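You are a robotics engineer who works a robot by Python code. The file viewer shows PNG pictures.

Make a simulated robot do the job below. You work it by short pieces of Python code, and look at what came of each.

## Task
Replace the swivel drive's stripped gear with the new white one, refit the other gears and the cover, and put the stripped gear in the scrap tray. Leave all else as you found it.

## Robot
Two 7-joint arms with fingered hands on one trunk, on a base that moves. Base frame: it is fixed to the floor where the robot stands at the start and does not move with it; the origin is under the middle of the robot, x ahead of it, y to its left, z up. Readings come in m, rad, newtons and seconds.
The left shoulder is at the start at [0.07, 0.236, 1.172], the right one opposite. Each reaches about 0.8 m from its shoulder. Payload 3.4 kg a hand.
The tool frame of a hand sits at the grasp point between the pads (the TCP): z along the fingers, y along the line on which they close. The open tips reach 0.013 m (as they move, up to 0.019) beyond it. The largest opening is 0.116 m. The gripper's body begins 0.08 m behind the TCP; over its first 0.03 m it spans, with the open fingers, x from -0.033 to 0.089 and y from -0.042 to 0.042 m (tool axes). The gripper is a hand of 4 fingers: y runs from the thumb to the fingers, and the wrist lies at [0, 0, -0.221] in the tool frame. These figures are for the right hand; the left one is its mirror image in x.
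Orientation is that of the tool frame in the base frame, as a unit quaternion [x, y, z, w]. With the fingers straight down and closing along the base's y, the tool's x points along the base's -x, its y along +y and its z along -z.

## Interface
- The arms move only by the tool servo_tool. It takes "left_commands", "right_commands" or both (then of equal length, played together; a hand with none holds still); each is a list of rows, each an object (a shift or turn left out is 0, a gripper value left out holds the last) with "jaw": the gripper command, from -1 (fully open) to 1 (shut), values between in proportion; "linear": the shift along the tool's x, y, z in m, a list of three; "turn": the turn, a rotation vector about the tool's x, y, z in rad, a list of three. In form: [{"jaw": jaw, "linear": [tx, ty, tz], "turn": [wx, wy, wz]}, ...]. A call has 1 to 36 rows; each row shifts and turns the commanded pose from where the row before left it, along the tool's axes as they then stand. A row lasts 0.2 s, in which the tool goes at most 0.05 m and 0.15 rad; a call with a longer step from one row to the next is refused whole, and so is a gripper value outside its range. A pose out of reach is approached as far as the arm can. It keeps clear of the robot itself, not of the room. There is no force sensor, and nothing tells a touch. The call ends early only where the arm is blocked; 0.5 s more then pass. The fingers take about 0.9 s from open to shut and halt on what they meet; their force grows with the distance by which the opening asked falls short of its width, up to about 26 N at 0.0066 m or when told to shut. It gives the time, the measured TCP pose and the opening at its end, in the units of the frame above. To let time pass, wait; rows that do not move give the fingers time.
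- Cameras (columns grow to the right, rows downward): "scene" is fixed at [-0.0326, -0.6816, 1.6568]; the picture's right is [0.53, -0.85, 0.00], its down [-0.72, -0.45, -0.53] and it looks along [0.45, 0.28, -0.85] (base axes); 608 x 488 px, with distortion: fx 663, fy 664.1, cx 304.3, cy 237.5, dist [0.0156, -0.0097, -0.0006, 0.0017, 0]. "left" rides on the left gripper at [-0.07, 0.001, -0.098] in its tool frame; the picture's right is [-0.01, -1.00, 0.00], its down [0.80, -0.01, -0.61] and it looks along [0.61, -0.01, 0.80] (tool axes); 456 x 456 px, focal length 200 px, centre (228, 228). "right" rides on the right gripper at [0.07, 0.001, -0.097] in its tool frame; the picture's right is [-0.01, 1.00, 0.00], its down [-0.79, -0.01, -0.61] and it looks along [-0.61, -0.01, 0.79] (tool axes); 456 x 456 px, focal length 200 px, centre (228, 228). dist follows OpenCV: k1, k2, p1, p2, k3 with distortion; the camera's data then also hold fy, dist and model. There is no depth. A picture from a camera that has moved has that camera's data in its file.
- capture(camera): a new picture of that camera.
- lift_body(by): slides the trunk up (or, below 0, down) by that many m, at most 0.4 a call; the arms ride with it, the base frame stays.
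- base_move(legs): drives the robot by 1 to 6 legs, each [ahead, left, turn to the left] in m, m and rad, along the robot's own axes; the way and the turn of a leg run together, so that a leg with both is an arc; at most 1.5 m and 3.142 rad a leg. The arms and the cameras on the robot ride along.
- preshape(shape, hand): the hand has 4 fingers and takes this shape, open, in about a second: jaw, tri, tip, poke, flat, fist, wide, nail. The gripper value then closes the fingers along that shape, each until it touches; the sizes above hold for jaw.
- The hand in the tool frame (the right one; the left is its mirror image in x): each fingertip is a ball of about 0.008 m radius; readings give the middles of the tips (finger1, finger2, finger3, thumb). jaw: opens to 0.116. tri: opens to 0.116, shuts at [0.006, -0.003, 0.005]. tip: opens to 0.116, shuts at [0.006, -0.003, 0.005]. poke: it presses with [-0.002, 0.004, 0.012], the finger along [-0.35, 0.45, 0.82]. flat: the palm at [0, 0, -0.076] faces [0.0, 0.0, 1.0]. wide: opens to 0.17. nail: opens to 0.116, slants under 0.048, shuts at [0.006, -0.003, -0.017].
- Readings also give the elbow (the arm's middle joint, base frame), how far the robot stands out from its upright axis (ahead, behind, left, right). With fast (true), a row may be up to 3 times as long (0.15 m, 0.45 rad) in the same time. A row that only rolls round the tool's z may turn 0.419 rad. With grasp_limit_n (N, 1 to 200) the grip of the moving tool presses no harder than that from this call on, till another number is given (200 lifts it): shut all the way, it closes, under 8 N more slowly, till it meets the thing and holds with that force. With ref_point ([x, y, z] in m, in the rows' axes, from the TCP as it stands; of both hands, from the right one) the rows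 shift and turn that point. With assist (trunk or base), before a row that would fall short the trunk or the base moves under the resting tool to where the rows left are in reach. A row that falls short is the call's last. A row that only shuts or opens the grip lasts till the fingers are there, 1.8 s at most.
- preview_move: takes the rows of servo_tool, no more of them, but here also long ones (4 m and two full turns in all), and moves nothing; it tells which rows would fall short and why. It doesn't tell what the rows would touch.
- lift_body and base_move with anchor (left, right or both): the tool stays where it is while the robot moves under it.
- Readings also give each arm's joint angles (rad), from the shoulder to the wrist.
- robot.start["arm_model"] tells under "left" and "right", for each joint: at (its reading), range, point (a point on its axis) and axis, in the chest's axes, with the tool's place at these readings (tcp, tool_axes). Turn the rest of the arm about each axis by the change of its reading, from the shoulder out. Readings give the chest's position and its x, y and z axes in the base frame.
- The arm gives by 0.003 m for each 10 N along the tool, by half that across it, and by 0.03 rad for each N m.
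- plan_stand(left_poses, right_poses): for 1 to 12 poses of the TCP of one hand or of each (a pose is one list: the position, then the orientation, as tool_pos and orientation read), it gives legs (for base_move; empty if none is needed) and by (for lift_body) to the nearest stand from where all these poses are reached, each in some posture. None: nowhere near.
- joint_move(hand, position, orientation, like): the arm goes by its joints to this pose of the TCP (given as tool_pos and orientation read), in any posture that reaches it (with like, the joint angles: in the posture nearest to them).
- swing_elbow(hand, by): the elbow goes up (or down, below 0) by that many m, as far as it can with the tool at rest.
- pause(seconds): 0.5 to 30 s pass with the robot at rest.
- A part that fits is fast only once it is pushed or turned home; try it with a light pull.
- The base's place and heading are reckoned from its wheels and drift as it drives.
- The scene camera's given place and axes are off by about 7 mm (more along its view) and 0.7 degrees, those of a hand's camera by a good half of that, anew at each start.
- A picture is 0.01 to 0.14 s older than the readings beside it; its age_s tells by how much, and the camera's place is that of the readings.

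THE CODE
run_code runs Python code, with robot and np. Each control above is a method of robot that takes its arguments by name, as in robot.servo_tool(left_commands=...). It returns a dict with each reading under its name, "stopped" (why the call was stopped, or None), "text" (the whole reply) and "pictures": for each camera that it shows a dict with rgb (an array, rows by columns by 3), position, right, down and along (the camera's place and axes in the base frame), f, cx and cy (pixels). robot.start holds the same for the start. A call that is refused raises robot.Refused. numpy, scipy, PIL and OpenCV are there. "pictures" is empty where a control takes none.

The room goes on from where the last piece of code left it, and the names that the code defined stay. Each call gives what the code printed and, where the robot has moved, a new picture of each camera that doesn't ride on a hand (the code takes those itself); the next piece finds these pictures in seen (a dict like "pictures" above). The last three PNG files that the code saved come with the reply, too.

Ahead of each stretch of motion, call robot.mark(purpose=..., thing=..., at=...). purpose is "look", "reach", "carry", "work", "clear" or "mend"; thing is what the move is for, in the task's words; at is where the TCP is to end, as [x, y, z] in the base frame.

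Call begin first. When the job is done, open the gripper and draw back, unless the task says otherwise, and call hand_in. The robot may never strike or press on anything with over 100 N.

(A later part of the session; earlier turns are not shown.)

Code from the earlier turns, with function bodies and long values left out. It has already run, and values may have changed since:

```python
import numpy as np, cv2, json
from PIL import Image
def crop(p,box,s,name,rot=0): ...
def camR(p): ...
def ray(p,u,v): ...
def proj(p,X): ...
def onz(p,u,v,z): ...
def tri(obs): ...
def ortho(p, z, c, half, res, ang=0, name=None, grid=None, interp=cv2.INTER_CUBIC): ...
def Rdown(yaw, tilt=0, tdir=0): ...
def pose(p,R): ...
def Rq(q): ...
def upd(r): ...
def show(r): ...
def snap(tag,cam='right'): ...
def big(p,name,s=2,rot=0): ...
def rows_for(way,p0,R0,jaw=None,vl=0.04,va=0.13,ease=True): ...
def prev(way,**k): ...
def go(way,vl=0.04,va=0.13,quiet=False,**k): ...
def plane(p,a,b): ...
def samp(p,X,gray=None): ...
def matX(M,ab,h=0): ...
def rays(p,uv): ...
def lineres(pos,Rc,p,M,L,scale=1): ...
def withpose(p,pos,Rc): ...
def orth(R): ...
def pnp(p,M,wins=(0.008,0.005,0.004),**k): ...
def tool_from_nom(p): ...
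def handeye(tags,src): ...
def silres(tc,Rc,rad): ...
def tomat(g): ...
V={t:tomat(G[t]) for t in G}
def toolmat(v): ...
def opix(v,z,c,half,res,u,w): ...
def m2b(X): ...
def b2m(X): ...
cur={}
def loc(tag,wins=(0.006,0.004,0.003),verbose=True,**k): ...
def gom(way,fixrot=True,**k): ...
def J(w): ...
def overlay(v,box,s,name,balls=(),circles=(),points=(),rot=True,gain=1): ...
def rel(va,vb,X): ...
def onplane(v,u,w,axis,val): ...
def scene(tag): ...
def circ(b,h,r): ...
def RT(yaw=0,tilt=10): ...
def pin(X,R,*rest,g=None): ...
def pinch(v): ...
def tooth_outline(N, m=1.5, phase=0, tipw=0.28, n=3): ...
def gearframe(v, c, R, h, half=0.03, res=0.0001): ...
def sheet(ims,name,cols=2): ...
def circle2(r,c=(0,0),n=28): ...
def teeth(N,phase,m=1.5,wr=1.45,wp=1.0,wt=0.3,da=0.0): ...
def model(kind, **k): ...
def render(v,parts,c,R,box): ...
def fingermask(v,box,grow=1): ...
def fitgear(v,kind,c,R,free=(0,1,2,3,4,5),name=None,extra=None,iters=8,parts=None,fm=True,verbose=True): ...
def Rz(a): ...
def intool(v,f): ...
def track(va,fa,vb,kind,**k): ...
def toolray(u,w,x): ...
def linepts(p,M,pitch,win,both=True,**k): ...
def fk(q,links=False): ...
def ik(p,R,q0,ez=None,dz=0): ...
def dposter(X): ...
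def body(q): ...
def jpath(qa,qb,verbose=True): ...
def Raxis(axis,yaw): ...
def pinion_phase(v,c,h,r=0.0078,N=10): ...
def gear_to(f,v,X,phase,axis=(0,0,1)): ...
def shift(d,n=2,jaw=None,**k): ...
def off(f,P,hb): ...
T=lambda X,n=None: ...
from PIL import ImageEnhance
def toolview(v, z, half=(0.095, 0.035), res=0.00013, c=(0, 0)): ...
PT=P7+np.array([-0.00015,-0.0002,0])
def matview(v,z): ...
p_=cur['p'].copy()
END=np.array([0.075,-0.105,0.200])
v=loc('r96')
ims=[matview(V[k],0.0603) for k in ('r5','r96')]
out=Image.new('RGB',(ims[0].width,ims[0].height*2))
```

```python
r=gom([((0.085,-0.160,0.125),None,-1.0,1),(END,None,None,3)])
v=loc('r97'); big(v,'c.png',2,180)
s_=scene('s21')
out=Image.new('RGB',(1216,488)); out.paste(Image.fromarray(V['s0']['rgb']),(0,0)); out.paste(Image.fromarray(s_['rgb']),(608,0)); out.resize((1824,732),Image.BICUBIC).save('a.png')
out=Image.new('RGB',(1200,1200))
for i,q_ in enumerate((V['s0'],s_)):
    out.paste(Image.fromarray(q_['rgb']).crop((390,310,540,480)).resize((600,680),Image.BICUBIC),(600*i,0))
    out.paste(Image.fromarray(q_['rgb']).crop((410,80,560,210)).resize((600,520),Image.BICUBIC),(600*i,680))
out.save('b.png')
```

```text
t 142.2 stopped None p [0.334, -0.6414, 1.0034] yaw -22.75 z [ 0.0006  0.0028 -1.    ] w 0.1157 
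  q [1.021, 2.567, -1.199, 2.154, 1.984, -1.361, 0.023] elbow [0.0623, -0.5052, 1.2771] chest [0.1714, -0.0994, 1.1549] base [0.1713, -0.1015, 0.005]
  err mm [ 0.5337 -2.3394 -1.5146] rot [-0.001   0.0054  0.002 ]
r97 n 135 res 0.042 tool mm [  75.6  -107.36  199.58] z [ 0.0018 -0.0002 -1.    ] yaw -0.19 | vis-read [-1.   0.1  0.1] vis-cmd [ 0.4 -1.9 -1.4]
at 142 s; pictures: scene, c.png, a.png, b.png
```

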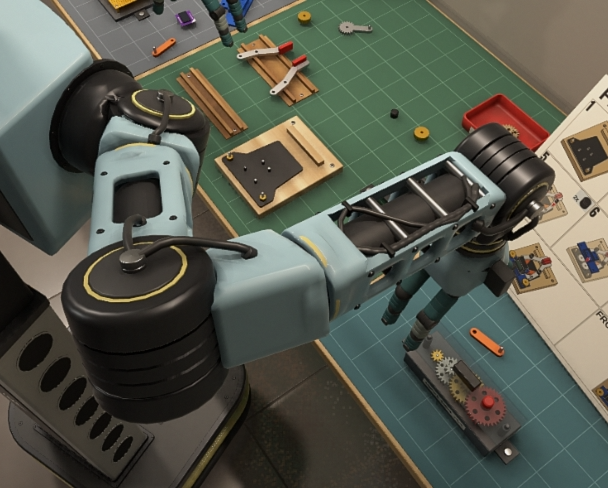

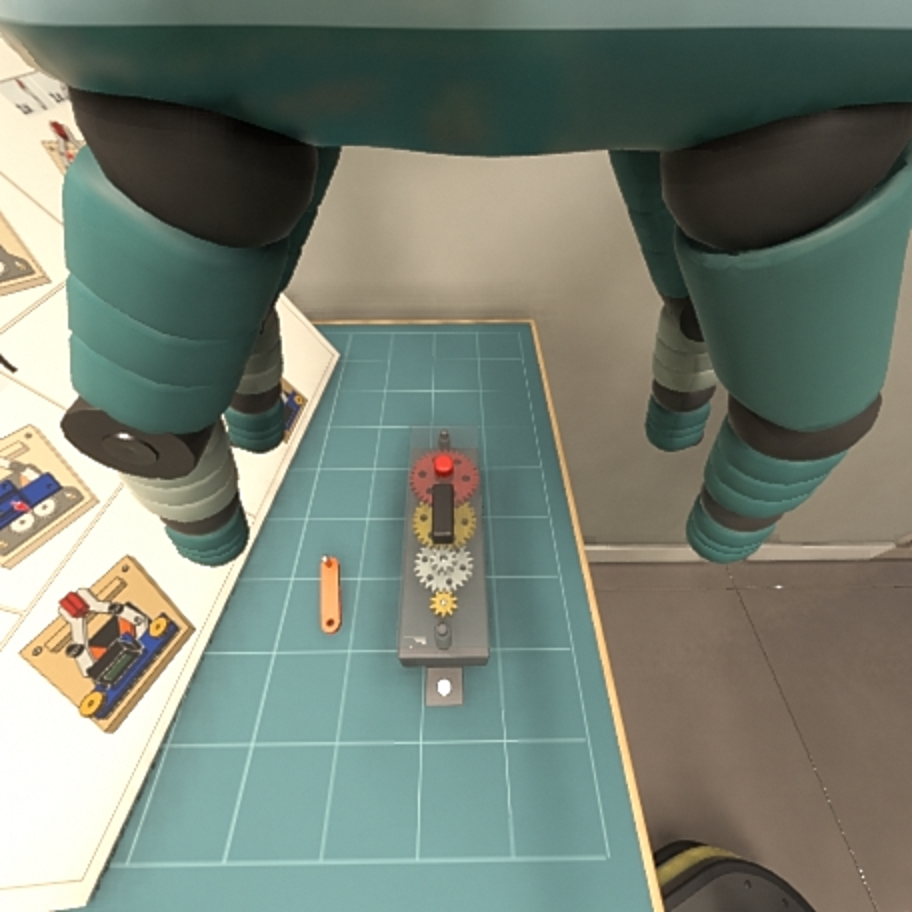

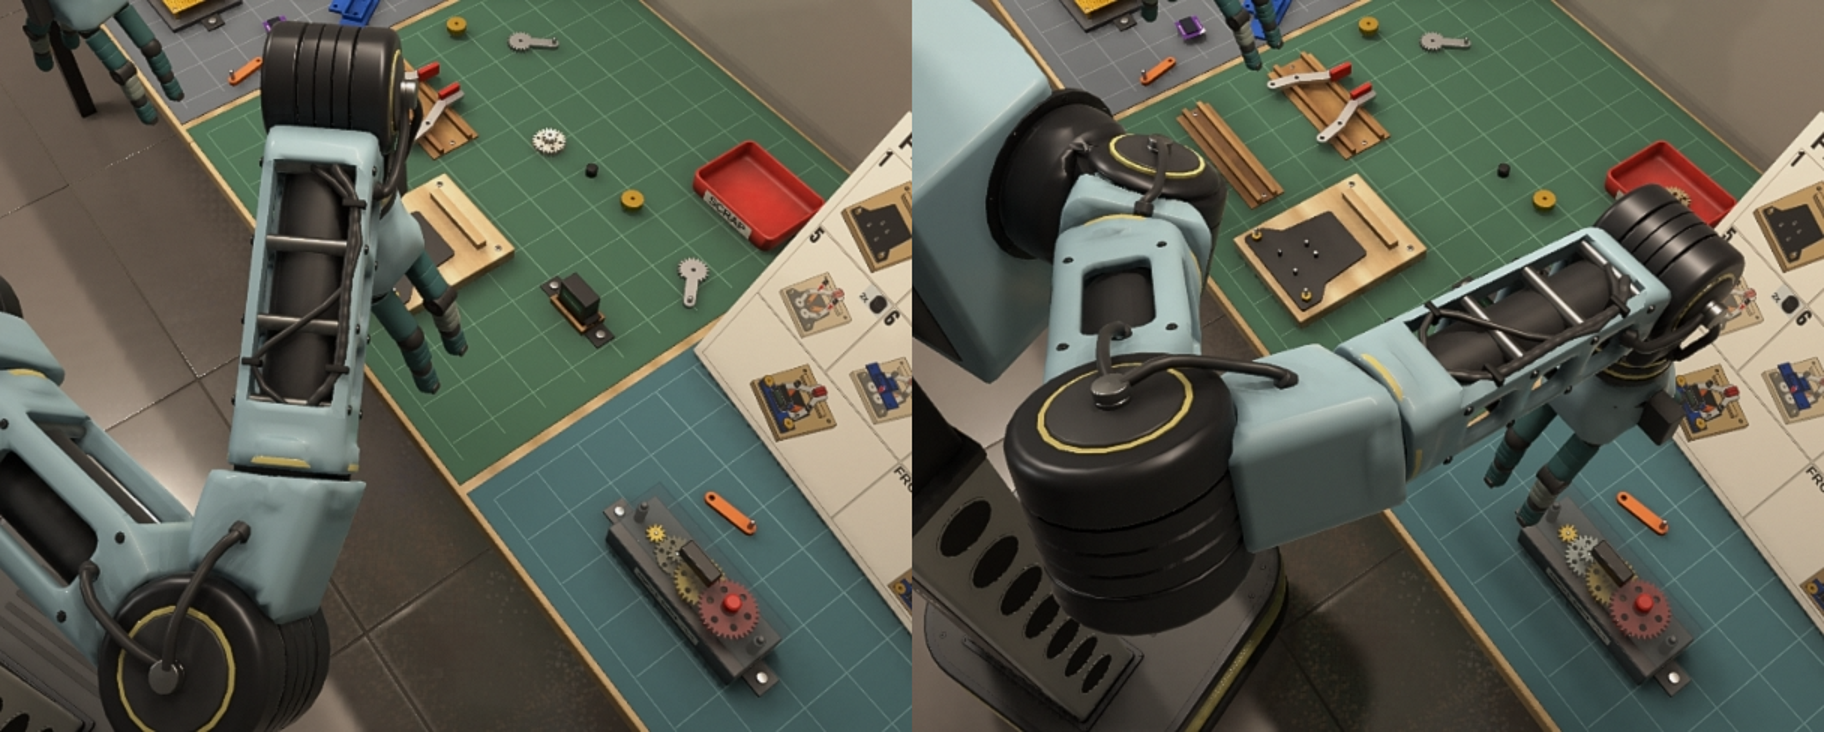

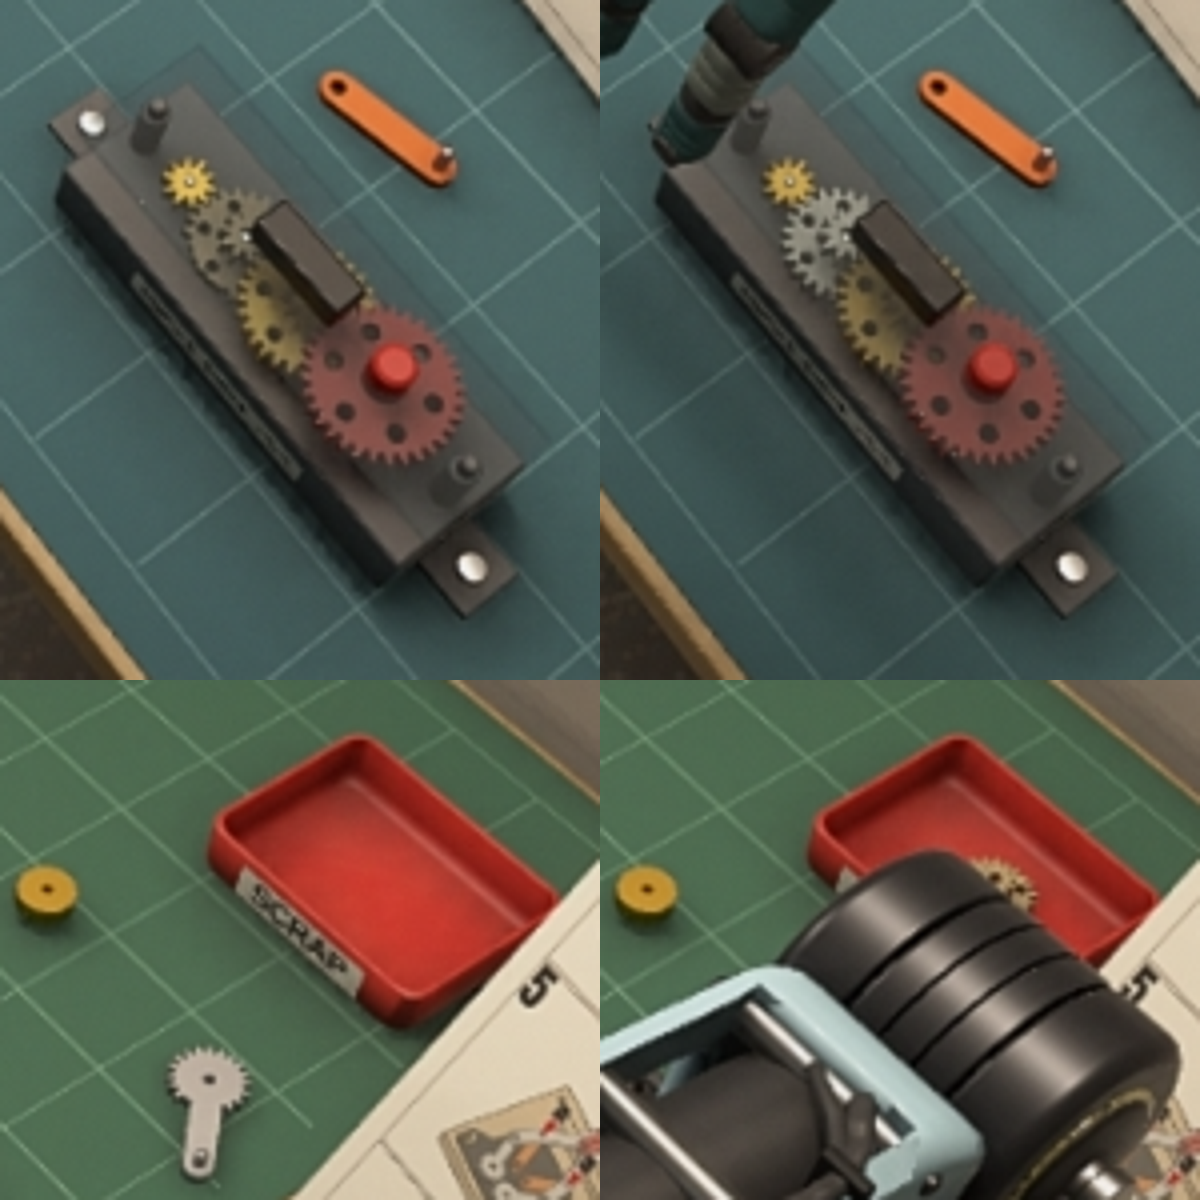

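Request:
hand_in()

```text
Handed in.
```

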